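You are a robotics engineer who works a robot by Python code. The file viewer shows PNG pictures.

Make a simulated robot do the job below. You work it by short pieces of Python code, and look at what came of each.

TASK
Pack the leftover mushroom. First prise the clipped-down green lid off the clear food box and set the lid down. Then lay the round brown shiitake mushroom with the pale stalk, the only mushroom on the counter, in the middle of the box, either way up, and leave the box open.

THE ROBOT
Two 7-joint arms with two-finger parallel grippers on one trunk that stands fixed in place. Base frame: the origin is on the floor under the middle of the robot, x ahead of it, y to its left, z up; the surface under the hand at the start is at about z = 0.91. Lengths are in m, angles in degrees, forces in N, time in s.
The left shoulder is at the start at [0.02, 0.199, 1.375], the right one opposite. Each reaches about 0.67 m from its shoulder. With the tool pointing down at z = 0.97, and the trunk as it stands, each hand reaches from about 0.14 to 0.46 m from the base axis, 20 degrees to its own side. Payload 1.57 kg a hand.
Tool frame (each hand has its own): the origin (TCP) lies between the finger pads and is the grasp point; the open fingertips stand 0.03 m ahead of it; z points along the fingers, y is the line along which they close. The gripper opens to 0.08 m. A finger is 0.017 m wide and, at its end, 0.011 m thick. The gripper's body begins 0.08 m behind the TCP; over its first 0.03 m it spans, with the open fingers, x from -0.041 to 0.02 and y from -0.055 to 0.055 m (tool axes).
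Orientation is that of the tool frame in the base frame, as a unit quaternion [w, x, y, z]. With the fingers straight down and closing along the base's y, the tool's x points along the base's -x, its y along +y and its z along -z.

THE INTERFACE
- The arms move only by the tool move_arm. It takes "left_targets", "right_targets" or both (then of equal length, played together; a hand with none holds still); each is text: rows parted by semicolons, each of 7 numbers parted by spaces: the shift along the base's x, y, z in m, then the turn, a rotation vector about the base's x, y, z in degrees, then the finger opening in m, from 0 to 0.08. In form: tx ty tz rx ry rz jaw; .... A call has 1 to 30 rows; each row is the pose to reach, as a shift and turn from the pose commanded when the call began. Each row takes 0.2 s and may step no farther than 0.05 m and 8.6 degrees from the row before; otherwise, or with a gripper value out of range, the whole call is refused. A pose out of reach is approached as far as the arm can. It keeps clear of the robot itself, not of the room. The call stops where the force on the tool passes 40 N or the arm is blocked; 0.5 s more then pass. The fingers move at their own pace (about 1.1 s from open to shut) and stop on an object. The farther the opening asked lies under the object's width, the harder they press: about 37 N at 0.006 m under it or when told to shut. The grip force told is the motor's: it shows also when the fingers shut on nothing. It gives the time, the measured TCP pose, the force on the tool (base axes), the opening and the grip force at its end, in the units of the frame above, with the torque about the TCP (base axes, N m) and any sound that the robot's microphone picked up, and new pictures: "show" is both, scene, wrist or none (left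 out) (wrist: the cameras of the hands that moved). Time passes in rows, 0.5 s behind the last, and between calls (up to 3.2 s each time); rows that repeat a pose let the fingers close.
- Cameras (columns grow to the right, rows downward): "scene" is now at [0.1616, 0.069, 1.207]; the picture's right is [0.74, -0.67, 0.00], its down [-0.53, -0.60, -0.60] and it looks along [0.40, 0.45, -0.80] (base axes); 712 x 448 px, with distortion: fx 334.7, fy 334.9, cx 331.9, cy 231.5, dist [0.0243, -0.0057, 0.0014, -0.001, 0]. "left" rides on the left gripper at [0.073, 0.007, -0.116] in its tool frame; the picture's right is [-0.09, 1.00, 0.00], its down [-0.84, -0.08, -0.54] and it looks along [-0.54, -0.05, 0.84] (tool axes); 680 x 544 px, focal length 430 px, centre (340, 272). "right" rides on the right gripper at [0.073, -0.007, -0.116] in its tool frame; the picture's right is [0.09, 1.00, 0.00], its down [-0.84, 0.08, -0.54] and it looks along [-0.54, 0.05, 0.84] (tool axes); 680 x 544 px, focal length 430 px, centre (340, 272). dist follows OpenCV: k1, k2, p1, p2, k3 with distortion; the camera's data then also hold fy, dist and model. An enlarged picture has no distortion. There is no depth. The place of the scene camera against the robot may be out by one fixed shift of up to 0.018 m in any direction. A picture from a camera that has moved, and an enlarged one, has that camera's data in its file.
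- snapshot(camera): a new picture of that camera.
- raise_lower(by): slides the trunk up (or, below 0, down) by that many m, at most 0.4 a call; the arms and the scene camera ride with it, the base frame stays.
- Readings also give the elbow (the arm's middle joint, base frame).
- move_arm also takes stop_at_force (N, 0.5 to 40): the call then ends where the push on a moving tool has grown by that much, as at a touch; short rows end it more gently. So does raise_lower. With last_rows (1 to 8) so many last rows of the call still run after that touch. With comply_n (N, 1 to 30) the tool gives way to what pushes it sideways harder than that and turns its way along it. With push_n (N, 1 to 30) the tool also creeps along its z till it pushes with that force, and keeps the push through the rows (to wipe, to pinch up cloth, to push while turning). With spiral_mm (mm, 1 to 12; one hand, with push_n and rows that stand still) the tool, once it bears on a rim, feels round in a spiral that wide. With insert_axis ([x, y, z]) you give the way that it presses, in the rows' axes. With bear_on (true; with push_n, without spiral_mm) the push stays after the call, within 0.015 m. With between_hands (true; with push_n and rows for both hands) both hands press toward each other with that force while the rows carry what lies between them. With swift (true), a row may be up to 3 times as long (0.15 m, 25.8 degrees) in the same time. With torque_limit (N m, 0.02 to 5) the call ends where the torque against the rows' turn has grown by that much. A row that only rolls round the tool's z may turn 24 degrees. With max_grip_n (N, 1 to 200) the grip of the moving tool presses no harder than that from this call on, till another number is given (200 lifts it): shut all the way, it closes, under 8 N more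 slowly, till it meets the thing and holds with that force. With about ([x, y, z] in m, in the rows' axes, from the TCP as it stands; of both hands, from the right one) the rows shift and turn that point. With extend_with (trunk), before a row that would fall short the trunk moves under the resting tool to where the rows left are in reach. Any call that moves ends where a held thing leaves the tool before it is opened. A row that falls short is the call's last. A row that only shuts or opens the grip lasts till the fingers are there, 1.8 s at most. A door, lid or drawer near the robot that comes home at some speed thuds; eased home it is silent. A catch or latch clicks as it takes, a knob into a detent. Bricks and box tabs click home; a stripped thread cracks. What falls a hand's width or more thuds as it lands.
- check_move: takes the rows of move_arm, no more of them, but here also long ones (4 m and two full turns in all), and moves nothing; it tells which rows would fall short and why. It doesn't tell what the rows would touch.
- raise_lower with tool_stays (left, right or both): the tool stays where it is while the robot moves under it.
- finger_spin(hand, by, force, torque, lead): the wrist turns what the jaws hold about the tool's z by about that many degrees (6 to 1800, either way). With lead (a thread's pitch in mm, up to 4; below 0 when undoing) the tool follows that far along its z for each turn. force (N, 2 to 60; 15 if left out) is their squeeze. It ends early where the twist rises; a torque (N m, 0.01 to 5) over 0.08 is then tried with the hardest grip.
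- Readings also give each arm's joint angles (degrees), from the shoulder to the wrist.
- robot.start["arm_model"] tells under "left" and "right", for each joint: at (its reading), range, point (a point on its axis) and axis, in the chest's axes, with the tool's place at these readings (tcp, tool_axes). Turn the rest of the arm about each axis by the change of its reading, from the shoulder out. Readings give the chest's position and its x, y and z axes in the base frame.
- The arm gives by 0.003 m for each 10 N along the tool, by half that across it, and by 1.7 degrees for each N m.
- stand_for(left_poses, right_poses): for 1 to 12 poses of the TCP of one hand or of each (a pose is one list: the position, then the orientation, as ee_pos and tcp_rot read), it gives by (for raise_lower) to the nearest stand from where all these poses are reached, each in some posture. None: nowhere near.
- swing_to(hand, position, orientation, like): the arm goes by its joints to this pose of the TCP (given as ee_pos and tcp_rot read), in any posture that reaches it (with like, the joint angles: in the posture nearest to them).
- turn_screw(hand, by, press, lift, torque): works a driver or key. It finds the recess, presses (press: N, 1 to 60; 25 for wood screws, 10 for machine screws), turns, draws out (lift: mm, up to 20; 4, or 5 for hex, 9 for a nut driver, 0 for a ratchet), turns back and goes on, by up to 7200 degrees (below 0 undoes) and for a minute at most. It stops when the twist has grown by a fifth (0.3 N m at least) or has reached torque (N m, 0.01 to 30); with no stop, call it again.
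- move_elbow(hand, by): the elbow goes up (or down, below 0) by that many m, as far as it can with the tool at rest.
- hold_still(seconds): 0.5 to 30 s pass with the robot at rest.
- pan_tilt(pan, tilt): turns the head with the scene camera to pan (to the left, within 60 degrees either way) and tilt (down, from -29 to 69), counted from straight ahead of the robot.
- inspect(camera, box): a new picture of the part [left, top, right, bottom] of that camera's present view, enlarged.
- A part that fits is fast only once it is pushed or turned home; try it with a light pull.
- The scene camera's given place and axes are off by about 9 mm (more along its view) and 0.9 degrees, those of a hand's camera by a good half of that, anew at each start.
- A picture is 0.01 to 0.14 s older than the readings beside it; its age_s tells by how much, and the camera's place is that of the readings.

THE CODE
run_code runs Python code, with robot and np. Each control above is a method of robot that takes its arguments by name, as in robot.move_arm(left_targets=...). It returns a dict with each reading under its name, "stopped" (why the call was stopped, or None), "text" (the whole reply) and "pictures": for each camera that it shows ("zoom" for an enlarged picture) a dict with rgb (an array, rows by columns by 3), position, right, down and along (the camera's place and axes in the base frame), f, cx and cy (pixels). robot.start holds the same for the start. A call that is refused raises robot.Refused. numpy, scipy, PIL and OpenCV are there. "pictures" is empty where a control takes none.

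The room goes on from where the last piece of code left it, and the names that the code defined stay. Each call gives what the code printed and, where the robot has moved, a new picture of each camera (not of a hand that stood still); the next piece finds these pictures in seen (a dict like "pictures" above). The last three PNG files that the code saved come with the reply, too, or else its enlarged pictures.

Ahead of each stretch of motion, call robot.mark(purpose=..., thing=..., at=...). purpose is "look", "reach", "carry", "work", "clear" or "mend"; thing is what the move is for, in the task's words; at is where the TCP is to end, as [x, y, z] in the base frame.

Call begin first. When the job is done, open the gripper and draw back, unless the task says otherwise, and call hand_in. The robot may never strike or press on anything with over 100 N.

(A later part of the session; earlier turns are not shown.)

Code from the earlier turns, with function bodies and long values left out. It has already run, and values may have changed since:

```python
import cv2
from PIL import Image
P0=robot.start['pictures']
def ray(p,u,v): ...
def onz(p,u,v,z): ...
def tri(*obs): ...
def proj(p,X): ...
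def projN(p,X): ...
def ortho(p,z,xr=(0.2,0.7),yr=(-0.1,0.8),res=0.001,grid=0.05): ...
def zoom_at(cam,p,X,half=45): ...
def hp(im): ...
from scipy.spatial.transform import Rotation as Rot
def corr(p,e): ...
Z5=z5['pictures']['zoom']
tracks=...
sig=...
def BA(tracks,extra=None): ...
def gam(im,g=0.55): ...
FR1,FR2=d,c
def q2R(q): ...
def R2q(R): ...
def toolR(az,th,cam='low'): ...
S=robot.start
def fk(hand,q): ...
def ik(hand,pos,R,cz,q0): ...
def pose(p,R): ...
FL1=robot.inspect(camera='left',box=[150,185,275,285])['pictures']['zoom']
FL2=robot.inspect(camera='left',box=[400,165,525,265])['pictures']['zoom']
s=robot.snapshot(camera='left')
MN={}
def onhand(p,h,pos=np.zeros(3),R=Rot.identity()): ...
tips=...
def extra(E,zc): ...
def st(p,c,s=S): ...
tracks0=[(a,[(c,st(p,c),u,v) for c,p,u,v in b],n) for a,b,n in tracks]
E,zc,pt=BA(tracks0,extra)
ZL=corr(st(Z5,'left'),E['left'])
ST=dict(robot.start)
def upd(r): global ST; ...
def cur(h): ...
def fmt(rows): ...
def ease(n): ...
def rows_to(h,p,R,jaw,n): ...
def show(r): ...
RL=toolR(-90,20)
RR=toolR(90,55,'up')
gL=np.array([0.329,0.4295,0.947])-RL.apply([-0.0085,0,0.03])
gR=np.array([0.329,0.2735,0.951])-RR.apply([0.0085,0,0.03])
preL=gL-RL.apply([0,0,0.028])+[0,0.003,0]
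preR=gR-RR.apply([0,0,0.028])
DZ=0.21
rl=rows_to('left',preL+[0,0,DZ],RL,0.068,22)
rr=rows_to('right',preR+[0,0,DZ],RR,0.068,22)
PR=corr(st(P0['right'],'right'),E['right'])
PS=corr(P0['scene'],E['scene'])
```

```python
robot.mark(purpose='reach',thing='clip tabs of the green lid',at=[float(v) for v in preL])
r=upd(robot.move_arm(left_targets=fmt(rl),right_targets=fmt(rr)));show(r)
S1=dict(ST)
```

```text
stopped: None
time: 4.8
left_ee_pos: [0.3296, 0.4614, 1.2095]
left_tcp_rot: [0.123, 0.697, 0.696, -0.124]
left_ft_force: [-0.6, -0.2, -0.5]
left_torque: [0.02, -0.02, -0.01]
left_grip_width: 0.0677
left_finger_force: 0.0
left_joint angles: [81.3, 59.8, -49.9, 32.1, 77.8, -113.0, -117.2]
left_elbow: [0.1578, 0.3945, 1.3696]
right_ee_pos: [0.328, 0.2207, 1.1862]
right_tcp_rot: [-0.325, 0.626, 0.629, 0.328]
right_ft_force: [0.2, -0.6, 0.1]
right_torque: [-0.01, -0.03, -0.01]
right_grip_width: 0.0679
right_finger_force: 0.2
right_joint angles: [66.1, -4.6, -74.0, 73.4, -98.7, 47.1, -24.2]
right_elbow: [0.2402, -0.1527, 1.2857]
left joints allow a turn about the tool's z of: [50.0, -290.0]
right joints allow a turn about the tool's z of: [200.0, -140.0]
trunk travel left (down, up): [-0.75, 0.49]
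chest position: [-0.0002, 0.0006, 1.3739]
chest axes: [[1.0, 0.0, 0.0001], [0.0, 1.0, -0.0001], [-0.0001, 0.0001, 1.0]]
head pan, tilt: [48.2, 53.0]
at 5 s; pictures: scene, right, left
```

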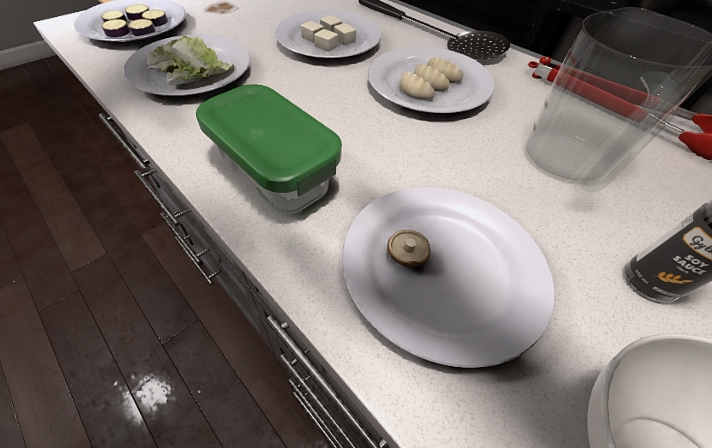

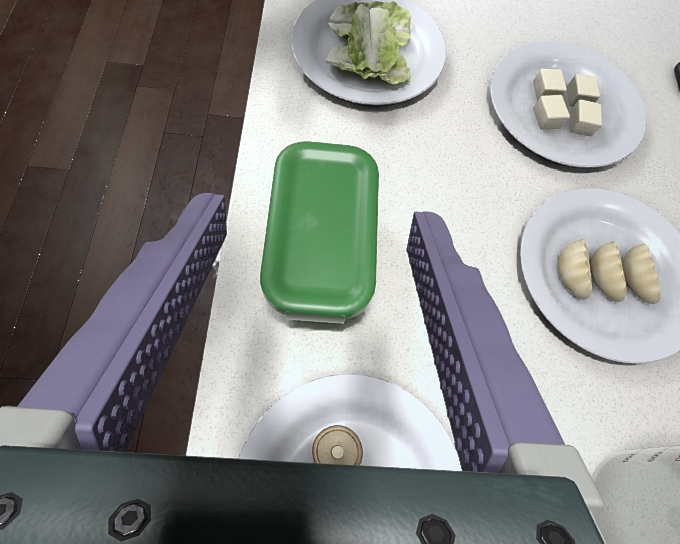

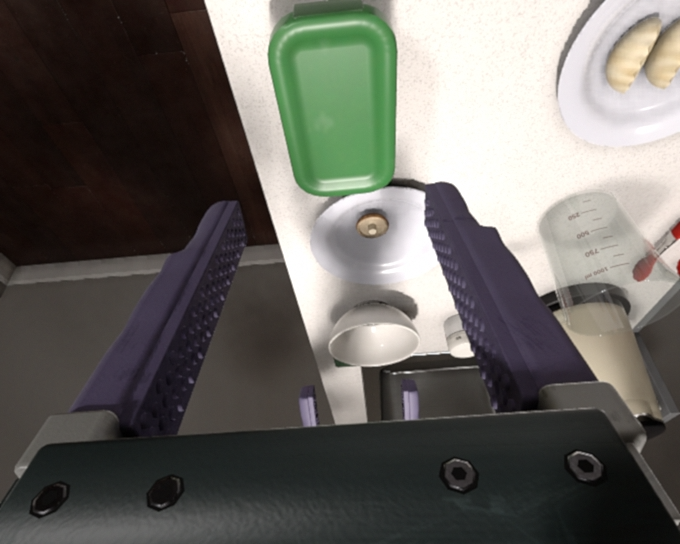

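```python
A1=robot.inspect(camera='right',box=[255,265,380,365])['pictures']['zoom']
A2=robot.inspect(camera='left',box=[268,0,393,100])['pictures']['zoom']
A3=robot.inspect(camera='right',box=[275,395,400,495])['pictures']['zoom']
A4=robot.inspect(camera='left',box=[310,175,435,275])['pictures']['zoom']
P1=dict(seen)
Image.fromarray(gam(np.hstack([A1['rgb'],A2['rgb']]),0.7)).save('a.png')
Image.fromarray(np.hstack([A3['rgb'],A4['rgb']])).save('b.png')
for h in ('left','right'):print(h,q2R(S1[h+'_tcp_rot']).inv().apply(P1[h]['position']-S1[h+'_ee_pos']))
```

```text
left [ 0.0724  0.0072 -0.1162]
right [ 0.0733 -0.0081 -0.1174]
at 5 s; pictures: a.png, b.png
```

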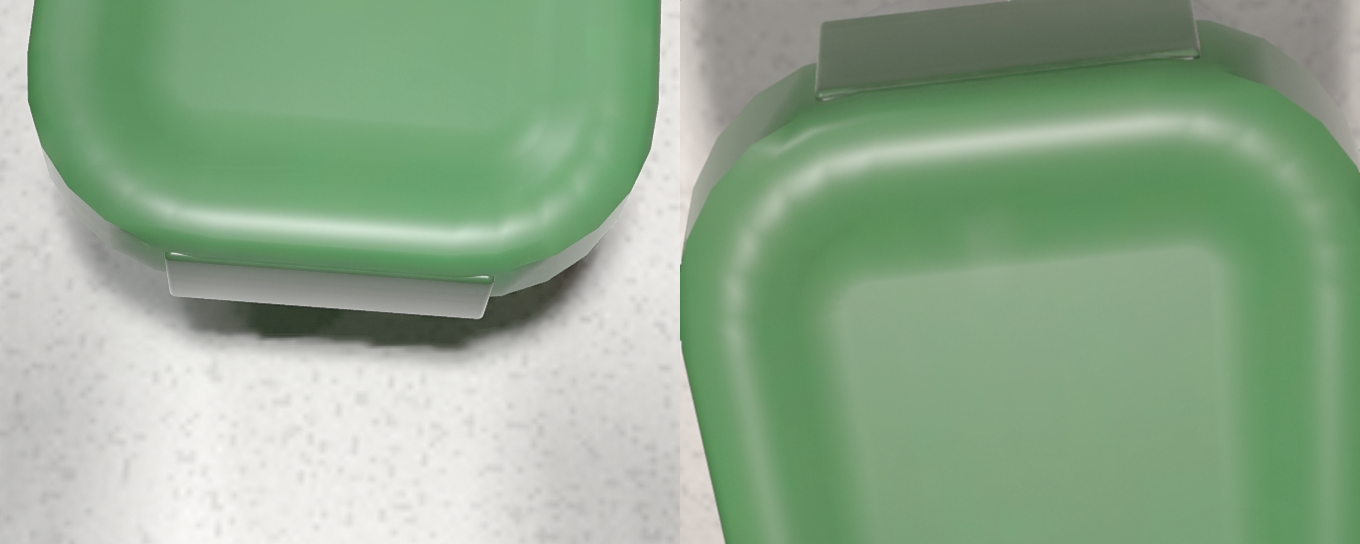

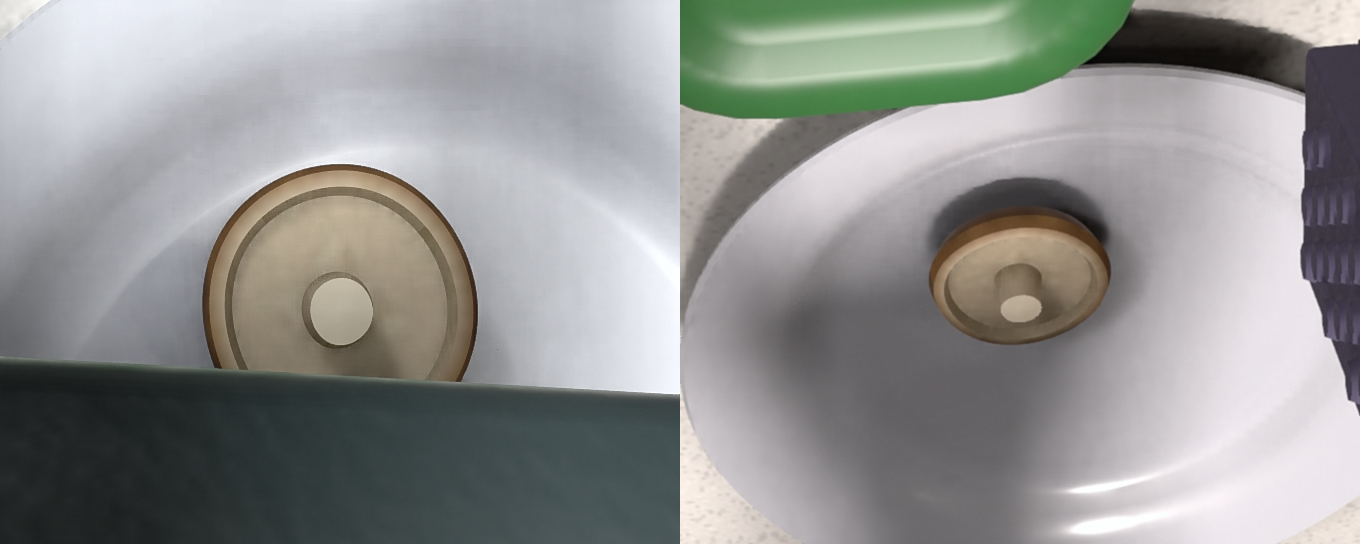

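```python
def est(h,s,pic):
    R1=q2R(s[h+'_tcp_rot']);p1=np.array(s[h+'_ee_pos'])
    Rc=Rot.from_matrix(np.stack([pic['right'],pic['down'],pic['along']],1));Rm=Rot.from_matrix(np.stack([MN[h]['right'],MN[h]['down'],MN[h]['along']],1))
    R2=Rc*Rm.inv();p2=pic['position']-R2.apply(MN[h]['position'])
    return (p1+p2)/2,Rot.concatenate([R1,R2]).mean()
def st(p,c,s=S): return p if c=='scene' else onhand(p,c,*est(c,s,p))
a1=corr(st(A1,'right',S1),E['right']);a2=corr(st(A2,'left',S1),E['left'])
print(onz(a1,167,256,0.9727),onz(a1,493,281,0.9727),onz(a2,136,96,0.9727),onz(a2,520,54,0.9727))
ok=abs(onz(a2,136,96,0.9727)[1]-0.4343)<0.004 and abs(onz(a1,167,256,0.9727)[1]-0.2655)<0.006
if ok:
    r=upd(robot.raise_lower(by=-DZ));show(r)
    robot.mark(purpose='look',thing='clear food box',at=[float(v) for v in preL])
    r=upd(robot.pan_tilt(pan=52,tilt=20));show(r);S2=dict(ST)
```

```text
[0.3053 0.2674 0.9727] [0.3541 0.2673 0.9727] [0.3054 0.4353 0.9727] [0.3548 0.4349 0.9727]
stopped: None
time: 8.0
left_ee_pos: [0.3294, 0.4598, 1.0011]
left_tcp_rot: [0.123, 0.696, 0.696, -0.124]
left_ft_force: [0.8, -0.2, -0.3]
left_torque: [0.01, -0.03, 0.02]
left_grip_width: 0.0677
left_finger_force: 0.1
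left_joint angles: [81.3, 60.5, -51.2, 33.4, 79.4, -112.8, -116.3]
left_elbow: [0.1548, 0.397, 1.1607]
right_ee_pos: [0.3273, 0.2199, 0.9772]
right_tcp_rot: [-0.323, 0.627, 0.629, 0.327]
right_ft_force: [-0.8, 0.4, -0.3]
right_torque: [0.01, -0.01, 0.01]
right_grip_width: 0.0679
right_finger_force: 0.0
right_joint angles: [65.8, -4.7, -73.5, 73.5, -99.1, 47.6, -24.3]
right_elbow: [0.2384, -0.1543, 1.076]
trunk travel left (down, up): [-0.54, 0.7]
chest position: [0.0004, 0.0012, 1.1648]
chest axes: [[1.0, 0.0, 0.0], [0.0, 1.0, 0.0], [0.0, 0.0, 1.0]]
head pan, tilt: [48.2, 53.0]
stopped: None
time: 9.4
left_ee_pos: [0.3294, 0.4598, 1.0008]
left_tcp_rot: [0.123, 0.696, 0.696, -0.124]
left_ft_force: [0.5, -0.7, -0.4]
left_torque: [-0.01, 0.01, -0.03]
left_grip_width: 0.0677
left_finger_force: 0.1
left_joint angles: [81.2, 60.5, -51.2, 33.4, 79.4, -112.7, -116.3]
left_elbow: [0.1556, 0.3967, 1.16]
right_ee_pos: [0.3274, 0.2199, 0.9769]
right_tcp_rot: [-0.323, 0.627, 0.629, 0.327]
right_ft_force: [-0.8, 0.7, 0.7]
right_torque: [-0.01, -0.01, -0.03]
right_grip_width: 0.0679
right_finger_force: 0.0
right_joint angles: [65.7, -4.7, -73.5, 73.5, -99.1, 47.6, -24.3]
right_elbow: [0.2407, -0.1545, 1.0753]
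trunk travel left (down, up): [-0.54, 0.7]
chest position: [0.0004, 0.0012, 1.1648]
chest axes: [[1.0, 0.0, 0.0], [0.0, 1.0, 0.0], [0.0, 0.0, 1.0]]
head pan, tilt: [51.9, 20.0]
at 9 s; pictures: scene, right, left
```

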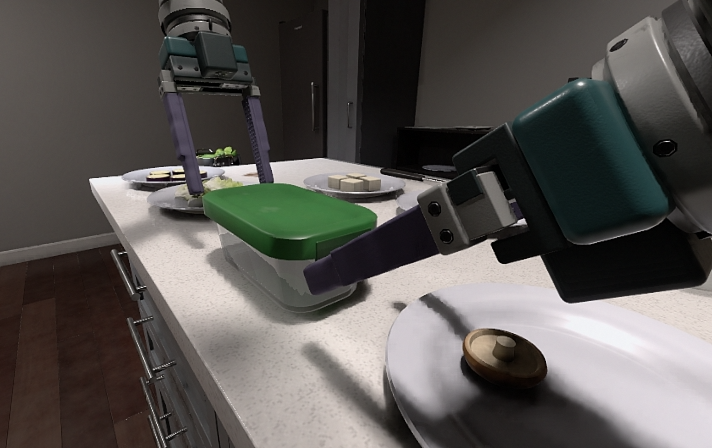

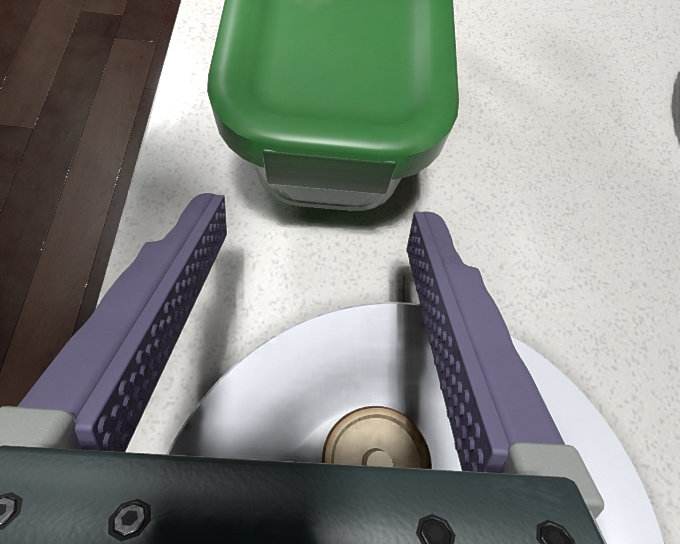

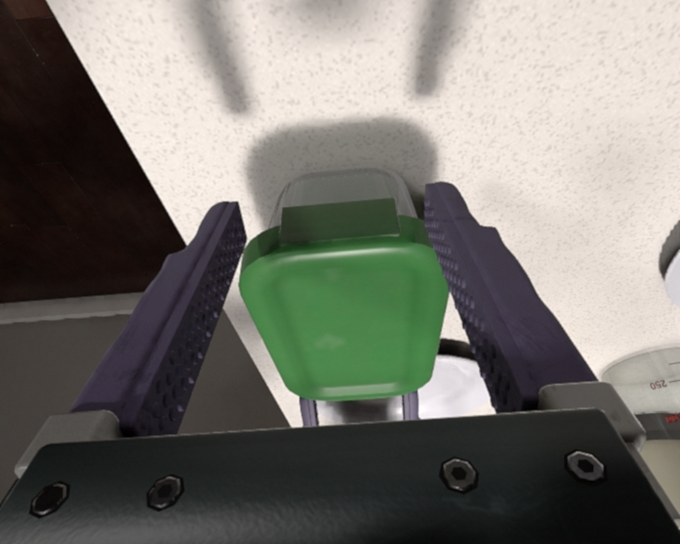

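```python
P2=dict(seen)
B1=robot.inspect(camera='right',box=[240,110,415,250])['pictures']['zoom']
B2=robot.inspect(camera='left',box=[255,150,430,290])['pictures']['zoom']
B3=robot.inspect(camera='scene',box=[175,170,395,320])['pictures']['zoom']
Image.fromarray(cv2.resize(gam(B1['rgb'],0.7),None,fx=2,fy=2,interpolation=cv2.INTER_CUBIC)).save('a.png')
Image.fromarray(cv2.resize(gam(B2['rgb'],0.7),None,fx=2,fy=2,interpolation=cv2.INTER_CUBIC)).save('b.png')
Image.fromarray(cv2.resize(gam(B3['rgb'],0.6),None,fx=2,fy=2,interpolation=cv2.INTER_CUBIC)).save('c.png')
print(B3['position'])
```

```text
[0.1751 0.0961 1.0607]
at 9 s; pictures: a.png, b.png, c.png
```

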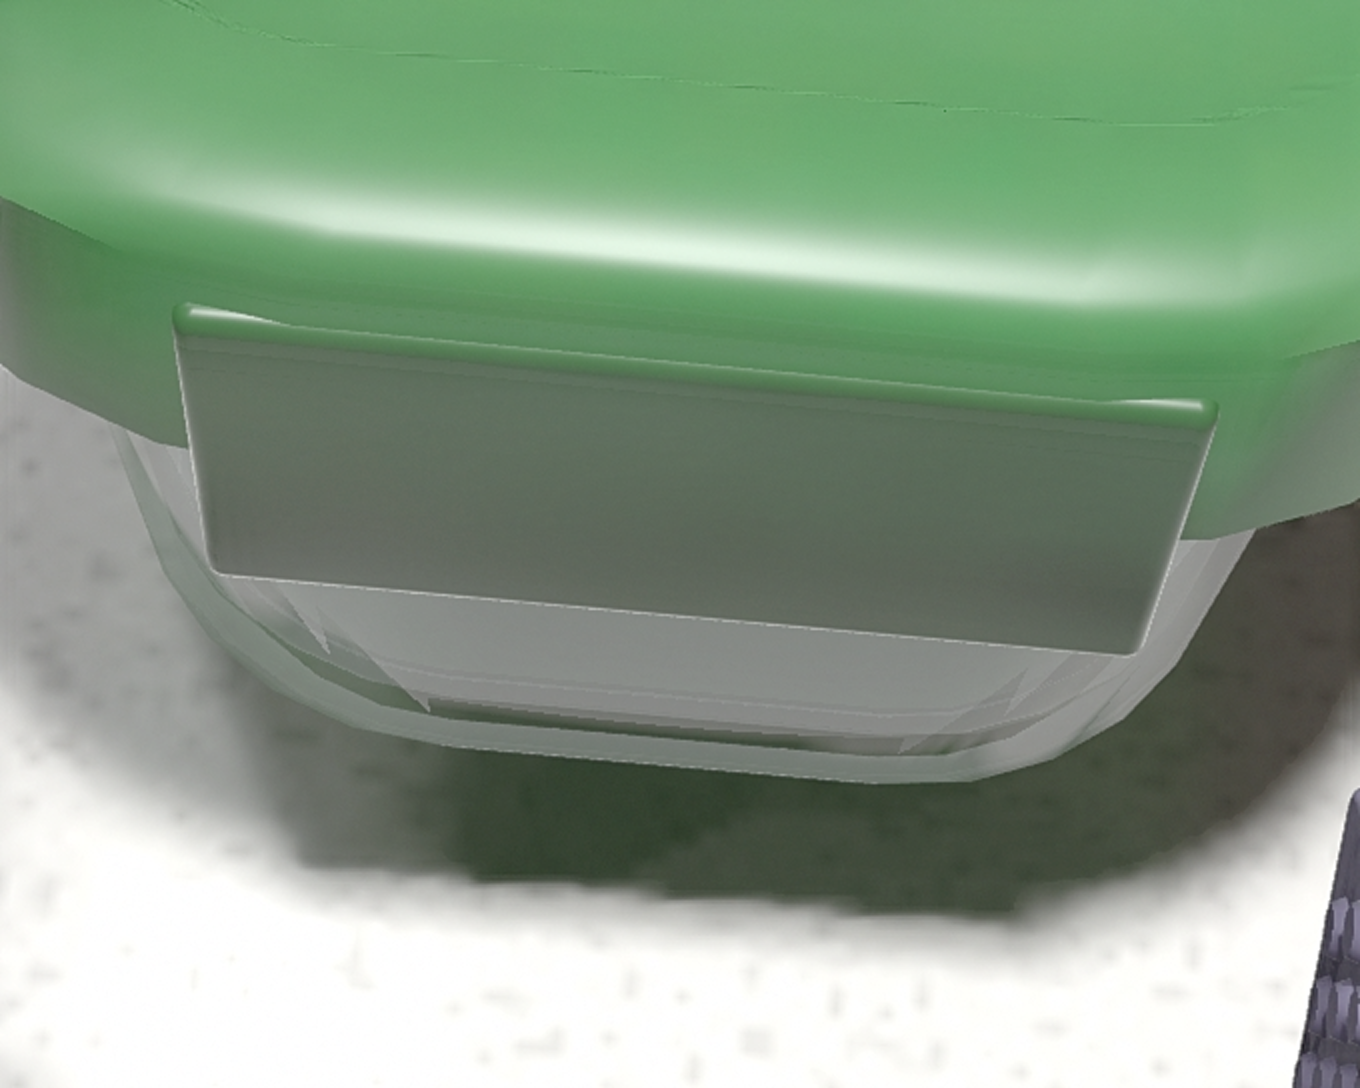

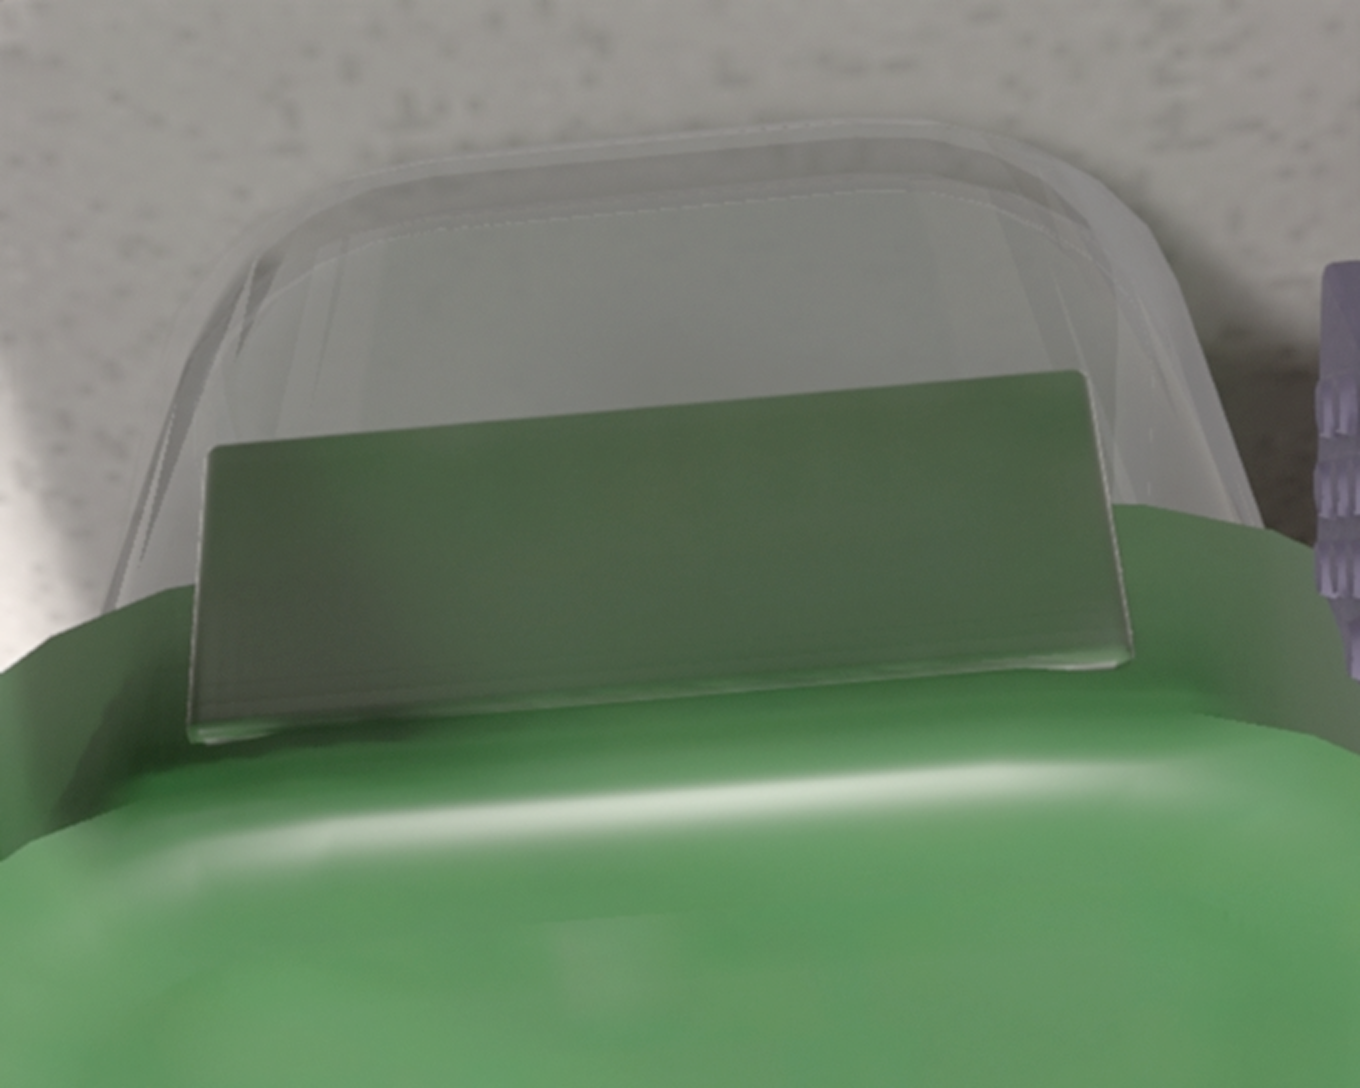

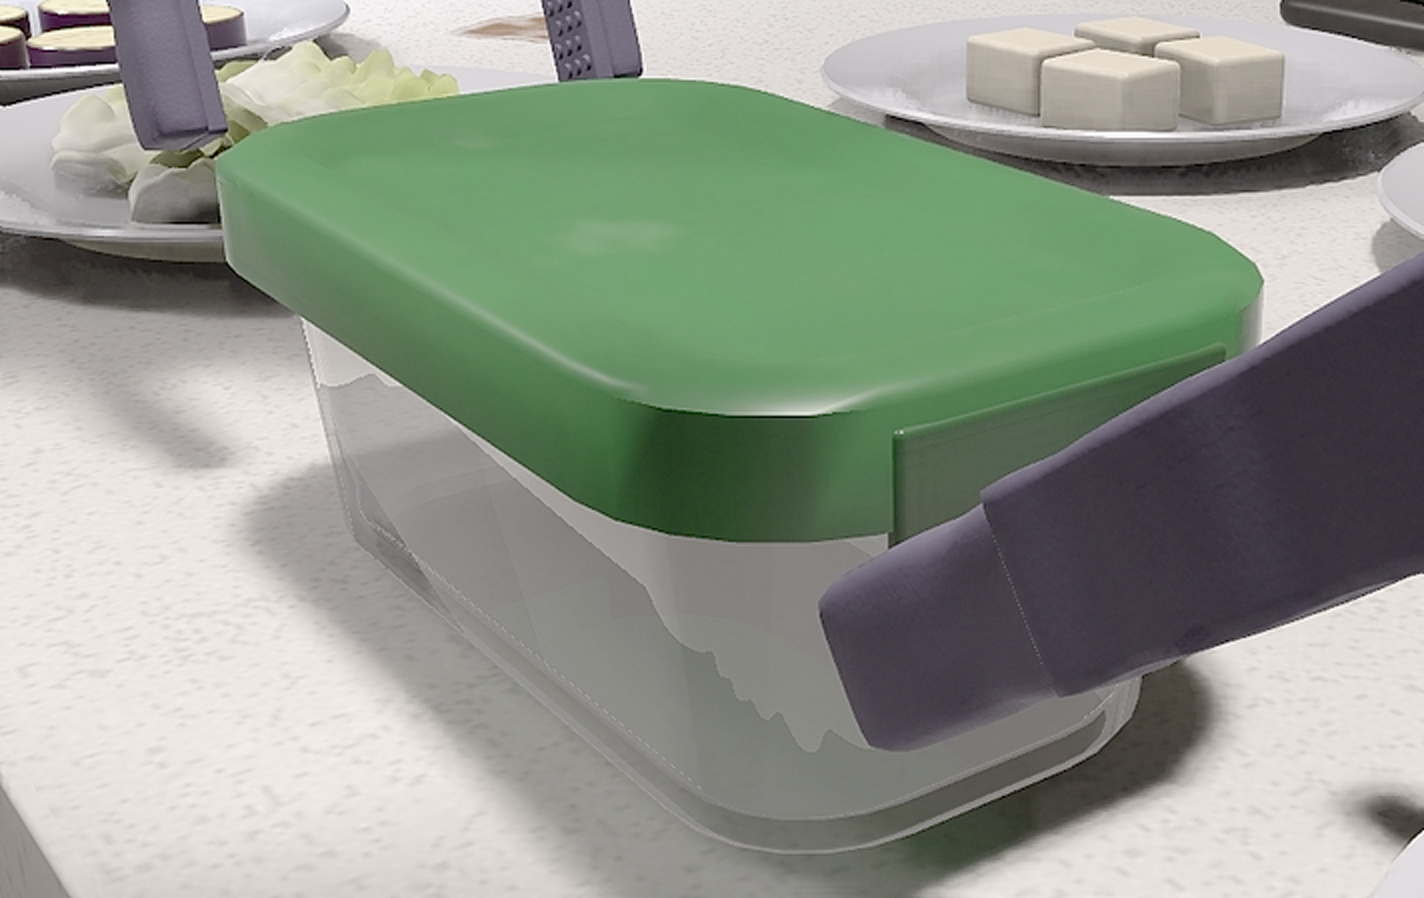

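```python
def O(c,p,s,u,v):return (c,st(p,c,s),u,v)
T2=[(a,[(c,st(p,c),u,v) for c,p,u,v in b],n) for a,b,n in tracks]
add={'tab_tn':[O('right',A1,S1,166,256),O('right',B1,S2,172/2,320/2)],
'tab_tf':[O('right',A1,S1,494,281),O('right',B1,S2,1219/2,419/2)],
'tab_bn':[O('right',A1,S1,170,295),O('right',B1,S2,209/2,574/2)],
'tab_bf':[O('right',A1,S1,483,319),O('right',B1,S2,1141/2,657/2)],
'stalk':[O('right',A3,S1,341.5,312),O('left',A4,S1,341,309)]}
for t in T2:
    if t[2]:t[1].extend(add[t[2]])
T2+=[(False,[O('left',Z5,S,378,137),O('left',A2,S1,135,96),O('left',B2,S2,187/2,730/2)],'L_tn'),
(False,[O('left',Z5,S,389,396),O('left',A2,S1,520,54),O('left',B2,S2,1135/2,652/2)],'L_tf'),
(False,[O('left',A2,S1,140,22),O('left',B2,S2,206/2,446/2)],'L_bn')]
E,zc,pt=BA(T2,extra);print(np.round(extra(E,zc),2))
def ony(p,u,v,y):
    o,d=ray(p,u,v);return o+d*(y-o[1])/d[1]
b1=corr(st(B1,'right',S2),E['right']);b2=corr(st(B2,'left',S2),E['left'])
yn=pt['tab_tn'][1];yf=pt['L_tn'][1]
print('skirt',ony(b1,188/2,448/2,yn+.0012),ony(b1,1180/2,539/2,yn+.0012),ony(b2,195/2,584/2,yf-.0012),ony(b2,1113/2,504/2,yf-.0012),ony(b2,1087/2,369/2,yf))
print('box bottom',onz(b1,450/2,746/2,0.913),onz(b1,900/2,783/2,0.913),onz(b2,460/2,157/2,0.913),onz(b2,880/2,118/2,0.913))
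print(est('left',S2,B2)[0],est('right',S2,B1)[0])
Image.fromarray(gam(ortho(corr(st(P2['right'],'right',S2),E['right']),0.9605,(0.27,0.39),(0.25,0.32),0.0001,0.005),0.7)).save('a.png')
```

```text
cost 24.16276813880367 n 154 zc 0.9089538567431389 0.0006617767956500246
scene [ 0.005  -0.0028  0.0212] [ 0.4088  0.6964 -0.4692]
left [ 0.0018  0.0042 -0.0007] [-0.2762  0.1529  0.2646]
right [ 0.0084 -0.0013  0.0018] [-0.5437 -0.0491 -0.0598]
tab_tn [0.3055 0.2652 0.9714] [0.0003 0.0005 0.0008]
tab_tf [0.3551 0.266  0.9705] [0.0003 0.0006 0.0009]
tab_bn [0.3056 0.2653 0.9499] [0.0003 0.0005 0.0009]
tab_bf [0.3553 0.2655 0.9498] [0.0003 0.0006 0.001 ]
stalk [0.3573 0.1618 0.9342] [0.0003 0.0003 0.0007]
L_tn [0.3056 0.4352 0.9735] [0.0002 0.0003 0.0007]
L_tf [0.3549 0.435  0.9735] [0.0002 0.0004 0.0007]
L_bn [0.3059 0.4362 0.9538] [0.0003 0.0006 0.001 ]
[ 0.69  0.11  0.32 -0.04  0.02  0.3   1.08  3.36]
skirt [0.3051 0.2664 0.9594] [0.3555 0.2664 0.9596] [0.3052 0.434  0.962 ] [0.3552 0.434  0.962 ] [0.3548 0.4352 0.9528]
box bottom [0.3168 0.2773 0.913 ] [0.346  0.2775 0.913 ] [0.318 0.421 0.913] [0.3458 0.421  0.913 ]
[0.329  0.4595 1.0003] [0.3281 0.2192 0.9772]
at 9 s; pictures: a.png
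```

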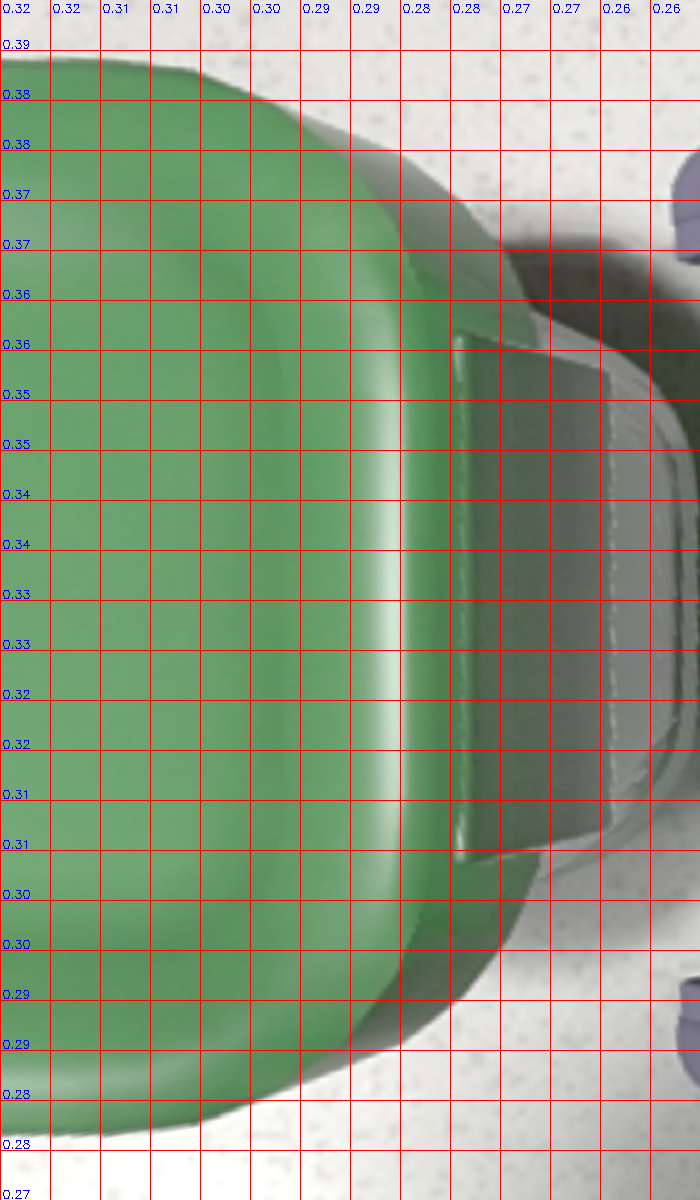

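```python
def rel(d,jaw,n,rv=(0,0,0)): return [[*(s*np.array(d)),*(s*np.array(rv)),jaw] for s in ease(n)]
gL=np.array([0.3303,0.4296,0.947])-RL.apply([-0.008,0,0.03])
gR=np.array([0.3303,0.2716,0.9545])-RR.apply([0.008,0,0.03])
dL=gL-np.array([0.329,0.4598,1.000]);dR=gR-np.array([0.3284,0.2198,0.9775])
print(gL,gR,dL,dR)
robot.mark(purpose='reach',thing='clip tabs of the green lid',at=[float(v) for v in gL])
r=upd(robot.move_arm(left_targets=fmt(rel(dL,0.058,8)),right_targets=fmt(rel(dR,0.058,8)),stop_at_force=6));show(r);S3=dict(ST)
def trio(bs=[175,150,415,320],br=[205,110,445,302],bl=[215,130,455,322]):
    a=robot.inspect(camera='right',box=br)['pictures']['zoom'];b=robot.inspect(camera='left',box=bl)['pictures']['zoom'];c=robot.inspect(camera='scene',box=bs)['pictures']['zoom']
    for n,p in zip('abc',(a,b,c)):Image.fromarray(cv2.resize(gam(p['rgb'],0.7),None,fx=1.5,fy=1.5,interpolation=cv2.INTER_CUBIC)).save(n+'.png')
    return a,b,c
C1,C2,C3=trio()
```

```text
[0.3303 0.4474 0.9725] [0.3303 0.2424 0.9652] [ 0.0013 -0.0124 -0.0275] [ 0.0019  0.0226 -0.0123]
stopped: None
time: 11.6
left_ee_pos: [0.3298, 0.4471, 0.971]
left_tcp_rot: [0.123, 0.696, 0.696, -0.124]
left_ft_force: [-0.7, -0.2, -0.1]
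left_torque: [0.02, -0.03, 0.02]
left_grip_width: 0.0577
left_finger_force: 0.0
left_joint angles: [70.4, 63.9, -48.2, 44.2, 85.6, -108.0, -110.3]
left_elbow: [0.1394, 0.4055, 1.1378]
right_ee_pos: [0.3298, 0.2413, 0.9633]
right_tcp_rot: [-0.324, 0.627, 0.629, 0.327]
right_ft_force: [0.5, 0.3, -0.6]
right_torque: [-0.01, 0.01, -0.04]
right_grip_width: 0.0579
right_finger_force: 0.0
right_joint angles: [64.8, -10.8, -73.9, 64.2, -98.1, 45.8, -29.1]
right_elbow: [0.2306, -0.1291, 1.071]
left joints allow a turn about the tool's z of: [60.0, -280.0]
right joints allow a turn about the tool's z of: [200.0, -140.0]
trunk travel left (down, up): [-0.54, 0.7]
chest position: [0.0004, 0.0012, 1.1648]
chest axes: [[1.0, 0.0, 0.0], [0.0, 1.0, 0.0], [0.0, 0.0, 1.0]]
head pan, tilt: [51.9, 20.0]
at 12 s; pictures: scene, right, left, a.png, b.png, c.png
```

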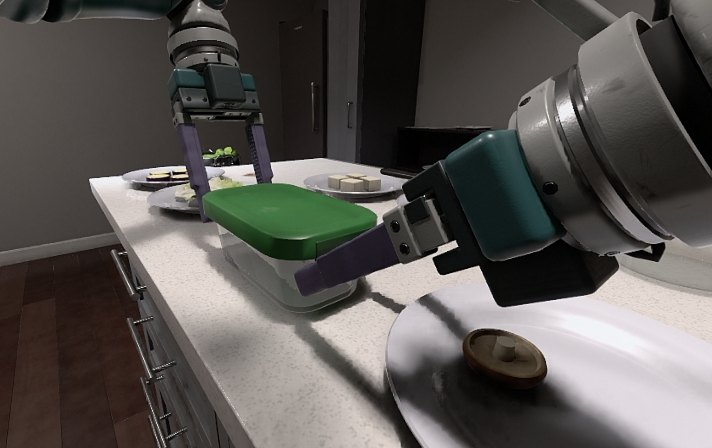

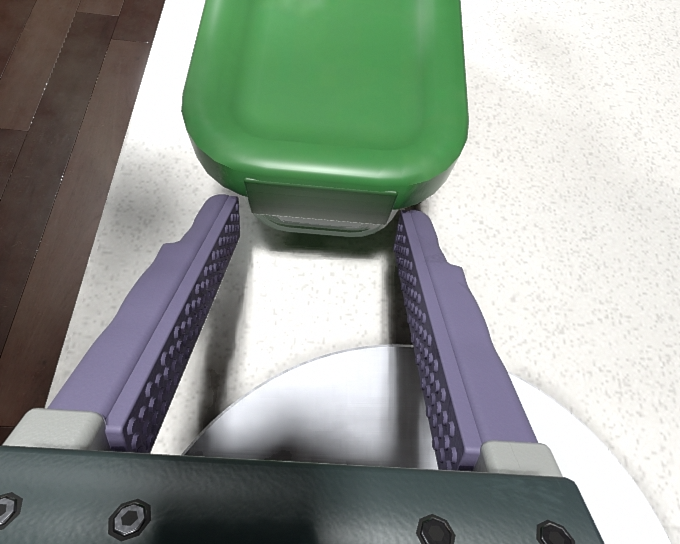

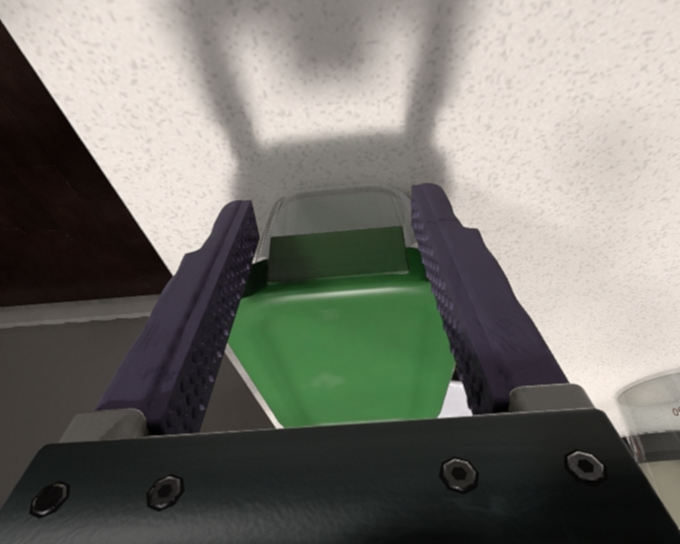

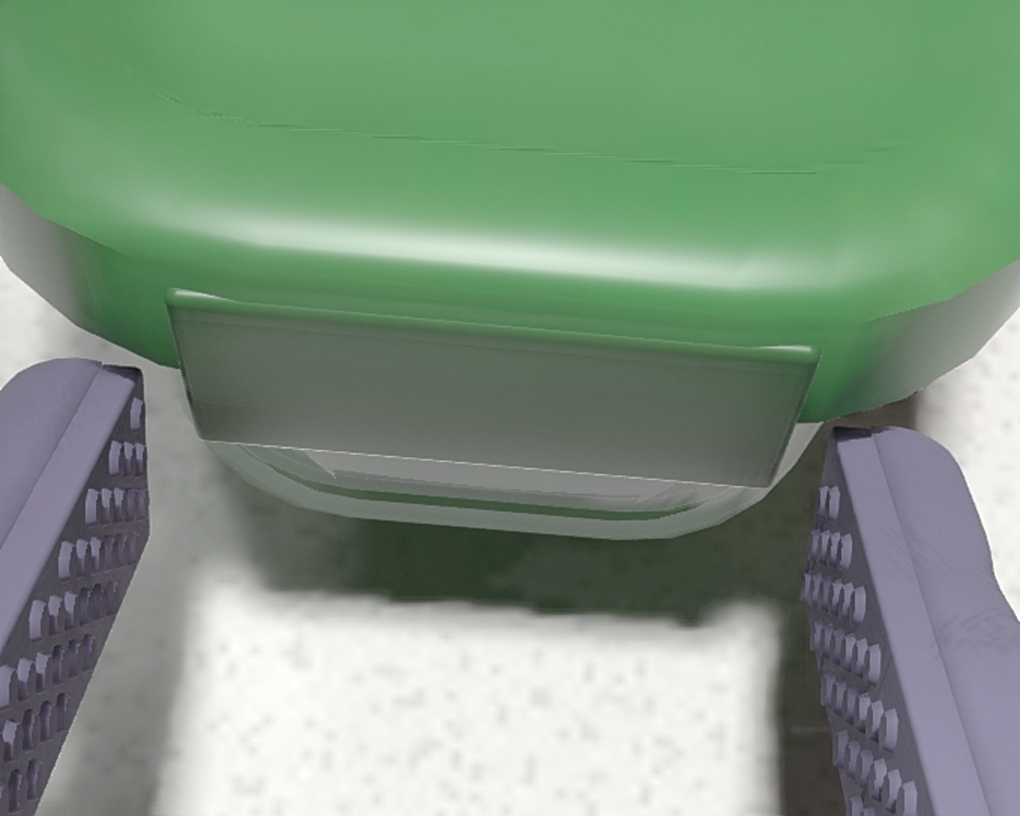

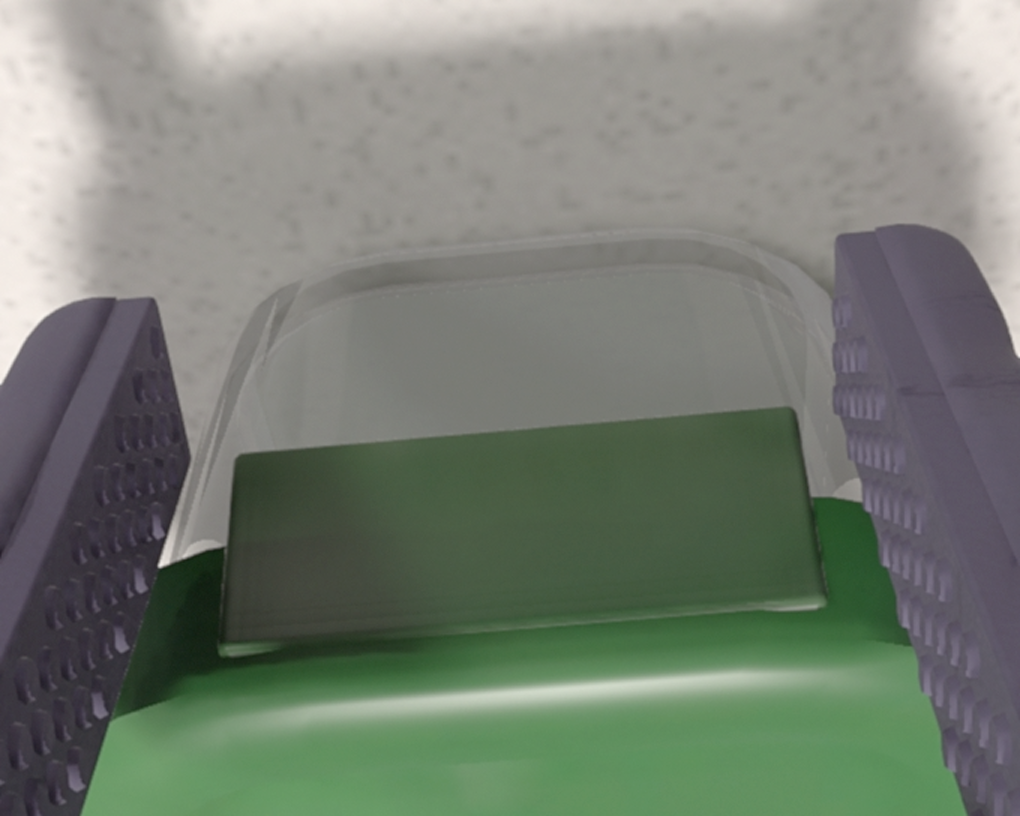

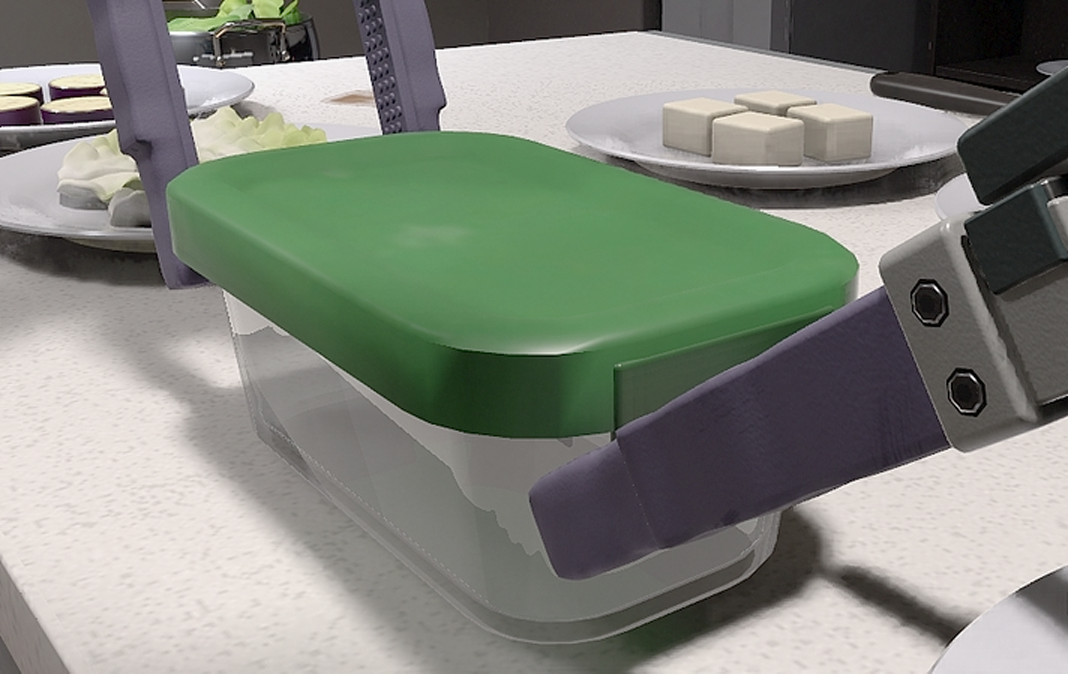

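```python
def pair(h,p,uv1,uv2,w,k=1.5):
    q=corr(onhand(p,h),E[h]);o,d1=ray(q,uv1[0]/k,uv1[1]/k);o,d2=ray(q,uv2[0]/k,uv2[1]/k)
    d1=d1/d1[2];d2=d2/d2[2];t=w/abs(d2[1]-d1[1]);return o+t*d1,o+t*d2
print('R tipU',pair('right',C1,(143,368),(833,428),0.0585))
print('R tipL',pair('right',C1,(150,535),(802,590),0.0585))
print('R top',pair('right',C1,(164,300),(822,359),0.0497))
print('R skirt',pair('right',C1,(180,369),(797,422),0.0497))
print('R bot',pair('right',C1,(199,439),(773,489),0.0497))
print('L tipO',pair('left',C2,(155,297),(836,234),0.058))
print('L tipI',pair('left',C2,(190,460),(833,400),0.058))
print('L top',pair('left',C2,(217,648),(829,598),0.0497))
print('L skirt',pair('left',C2,(225,547),(812,497),0.0497))
print('L bot',pair('left',C2,(234,454),(796,406),0.0497))
print(est('left',S3,C2)[0],est('right',S3,C1)[0])
```

```text
R tipU (array([ 0.0087, -0.0292,  0.0289]), array([0.0086, 0.0293, 0.0289]))
R tipL (array([-0.0074, -0.0292,  0.0291]), array([-0.0076,  0.0293,  0.0291]))
R top (array([ 0.0202, -0.0247,  0.0161]), array([0.0201, 0.025 , 0.0161]))
R skirt (array([ 0.0121, -0.0247,  0.0219]), array([0.0121, 0.025 , 0.0219]))
R bot (array([ 0.0026, -0.0246,  0.0288]), array([0.0025, 0.0251, 0.0288]))
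L tipO (array([ 0.0092, -0.0287,  0.0265]), array([0.0093, 0.0293, 0.0265]))
L tipI (array([-0.0069, -0.0289,  0.027 ]), array([-0.0065,  0.0291,  0.027 ]))
L top (array([-0.0122, -0.0243,  0.004 ]), array([-0.0122,  0.0254,  0.004 ]))
L skirt (array([-0.0086, -0.0243,  0.0139]), array([-0.0085,  0.0254,  0.0139]))
L bot (array([-0.0053, -0.0243,  0.0242]), array([-0.0053,  0.0254,  0.0242]))
[0.3299 0.447  0.9712] [0.3298 0.2408 0.9634]
at 12 s; pictures: none, as the robot has not moved
```

```python
robot.mark(purpose='reach',thing='clip tabs of the green lid',at=[0.330,0.4453,0.971])
l=[0.0002,-0.0018,0.0,0,0,0];rr_=[0.0002,0.0022,-0.0001,0,0,0]
r=upd(robot.move_arm(left_targets=fmt([l+[0.058],l+[0.045],l+[0.045],l+[0.045]]),right_targets=fmt([rr_+[0.058],rr_+[0.044],rr_+[0.044],rr_+[0.044]])));show(r);S4=dict(ST)
D1,D2,D3=trio()
```

```text
stopped: None
time: 12.8
left_ee_pos: [0.3293, 0.4461, 0.9723]
left_tcp_rot: [0.123, 0.696, 0.697, -0.124]
left_ft_force: [0.8, -1.5, -0.7]
left_mean force: [0.18, -1.37, -0.16]
left_torque: [0.01, -0.03, 0.03]
left_grip_width: 0.0491
left_finger_force: 23.5
left_joint angles: [70.0, 64.2, -48.1, 45.1, 86.0, -107.9, -109.5]
left_elbow: [0.1423, 0.4081, 1.1403]
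right_ee_pos: [0.3297, 0.2435, 0.9632]
right_tcp_rot: [-0.324, 0.627, 0.629, 0.326]
right_ft_force: [-0.5, 0.1, 0.3]
right_mean force: [-0.4, 0.64, 0.3]
right_torque: [-0.02, -0.01, 0.08]
right_grip_width: 0.0485
right_finger_force: 31.7
right_joint angles: [64.9, -11.7, -73.7, 62.7, -97.6, 45.9, -30.1]
right_elbow: [0.2312, -0.1271, 1.0751]
left joints allow a turn about the tool's z of: [60.0, -280.0]
right joints allow a turn about the tool's z of: [200.0, -140.0]
trunk travel left (down, up): [-0.54, 0.7]
chest position: [0.0004, 0.0012, 1.1648]
chest axes: [[1.0, 0.0, 0.0], [0.0, 1.0, 0.0], [0.0, 0.0, 1.0]]
head pan, tilt: [51.9, 20.0]
at 13 s; pictures: scene, right, left, a.png, b.png, c.png
```

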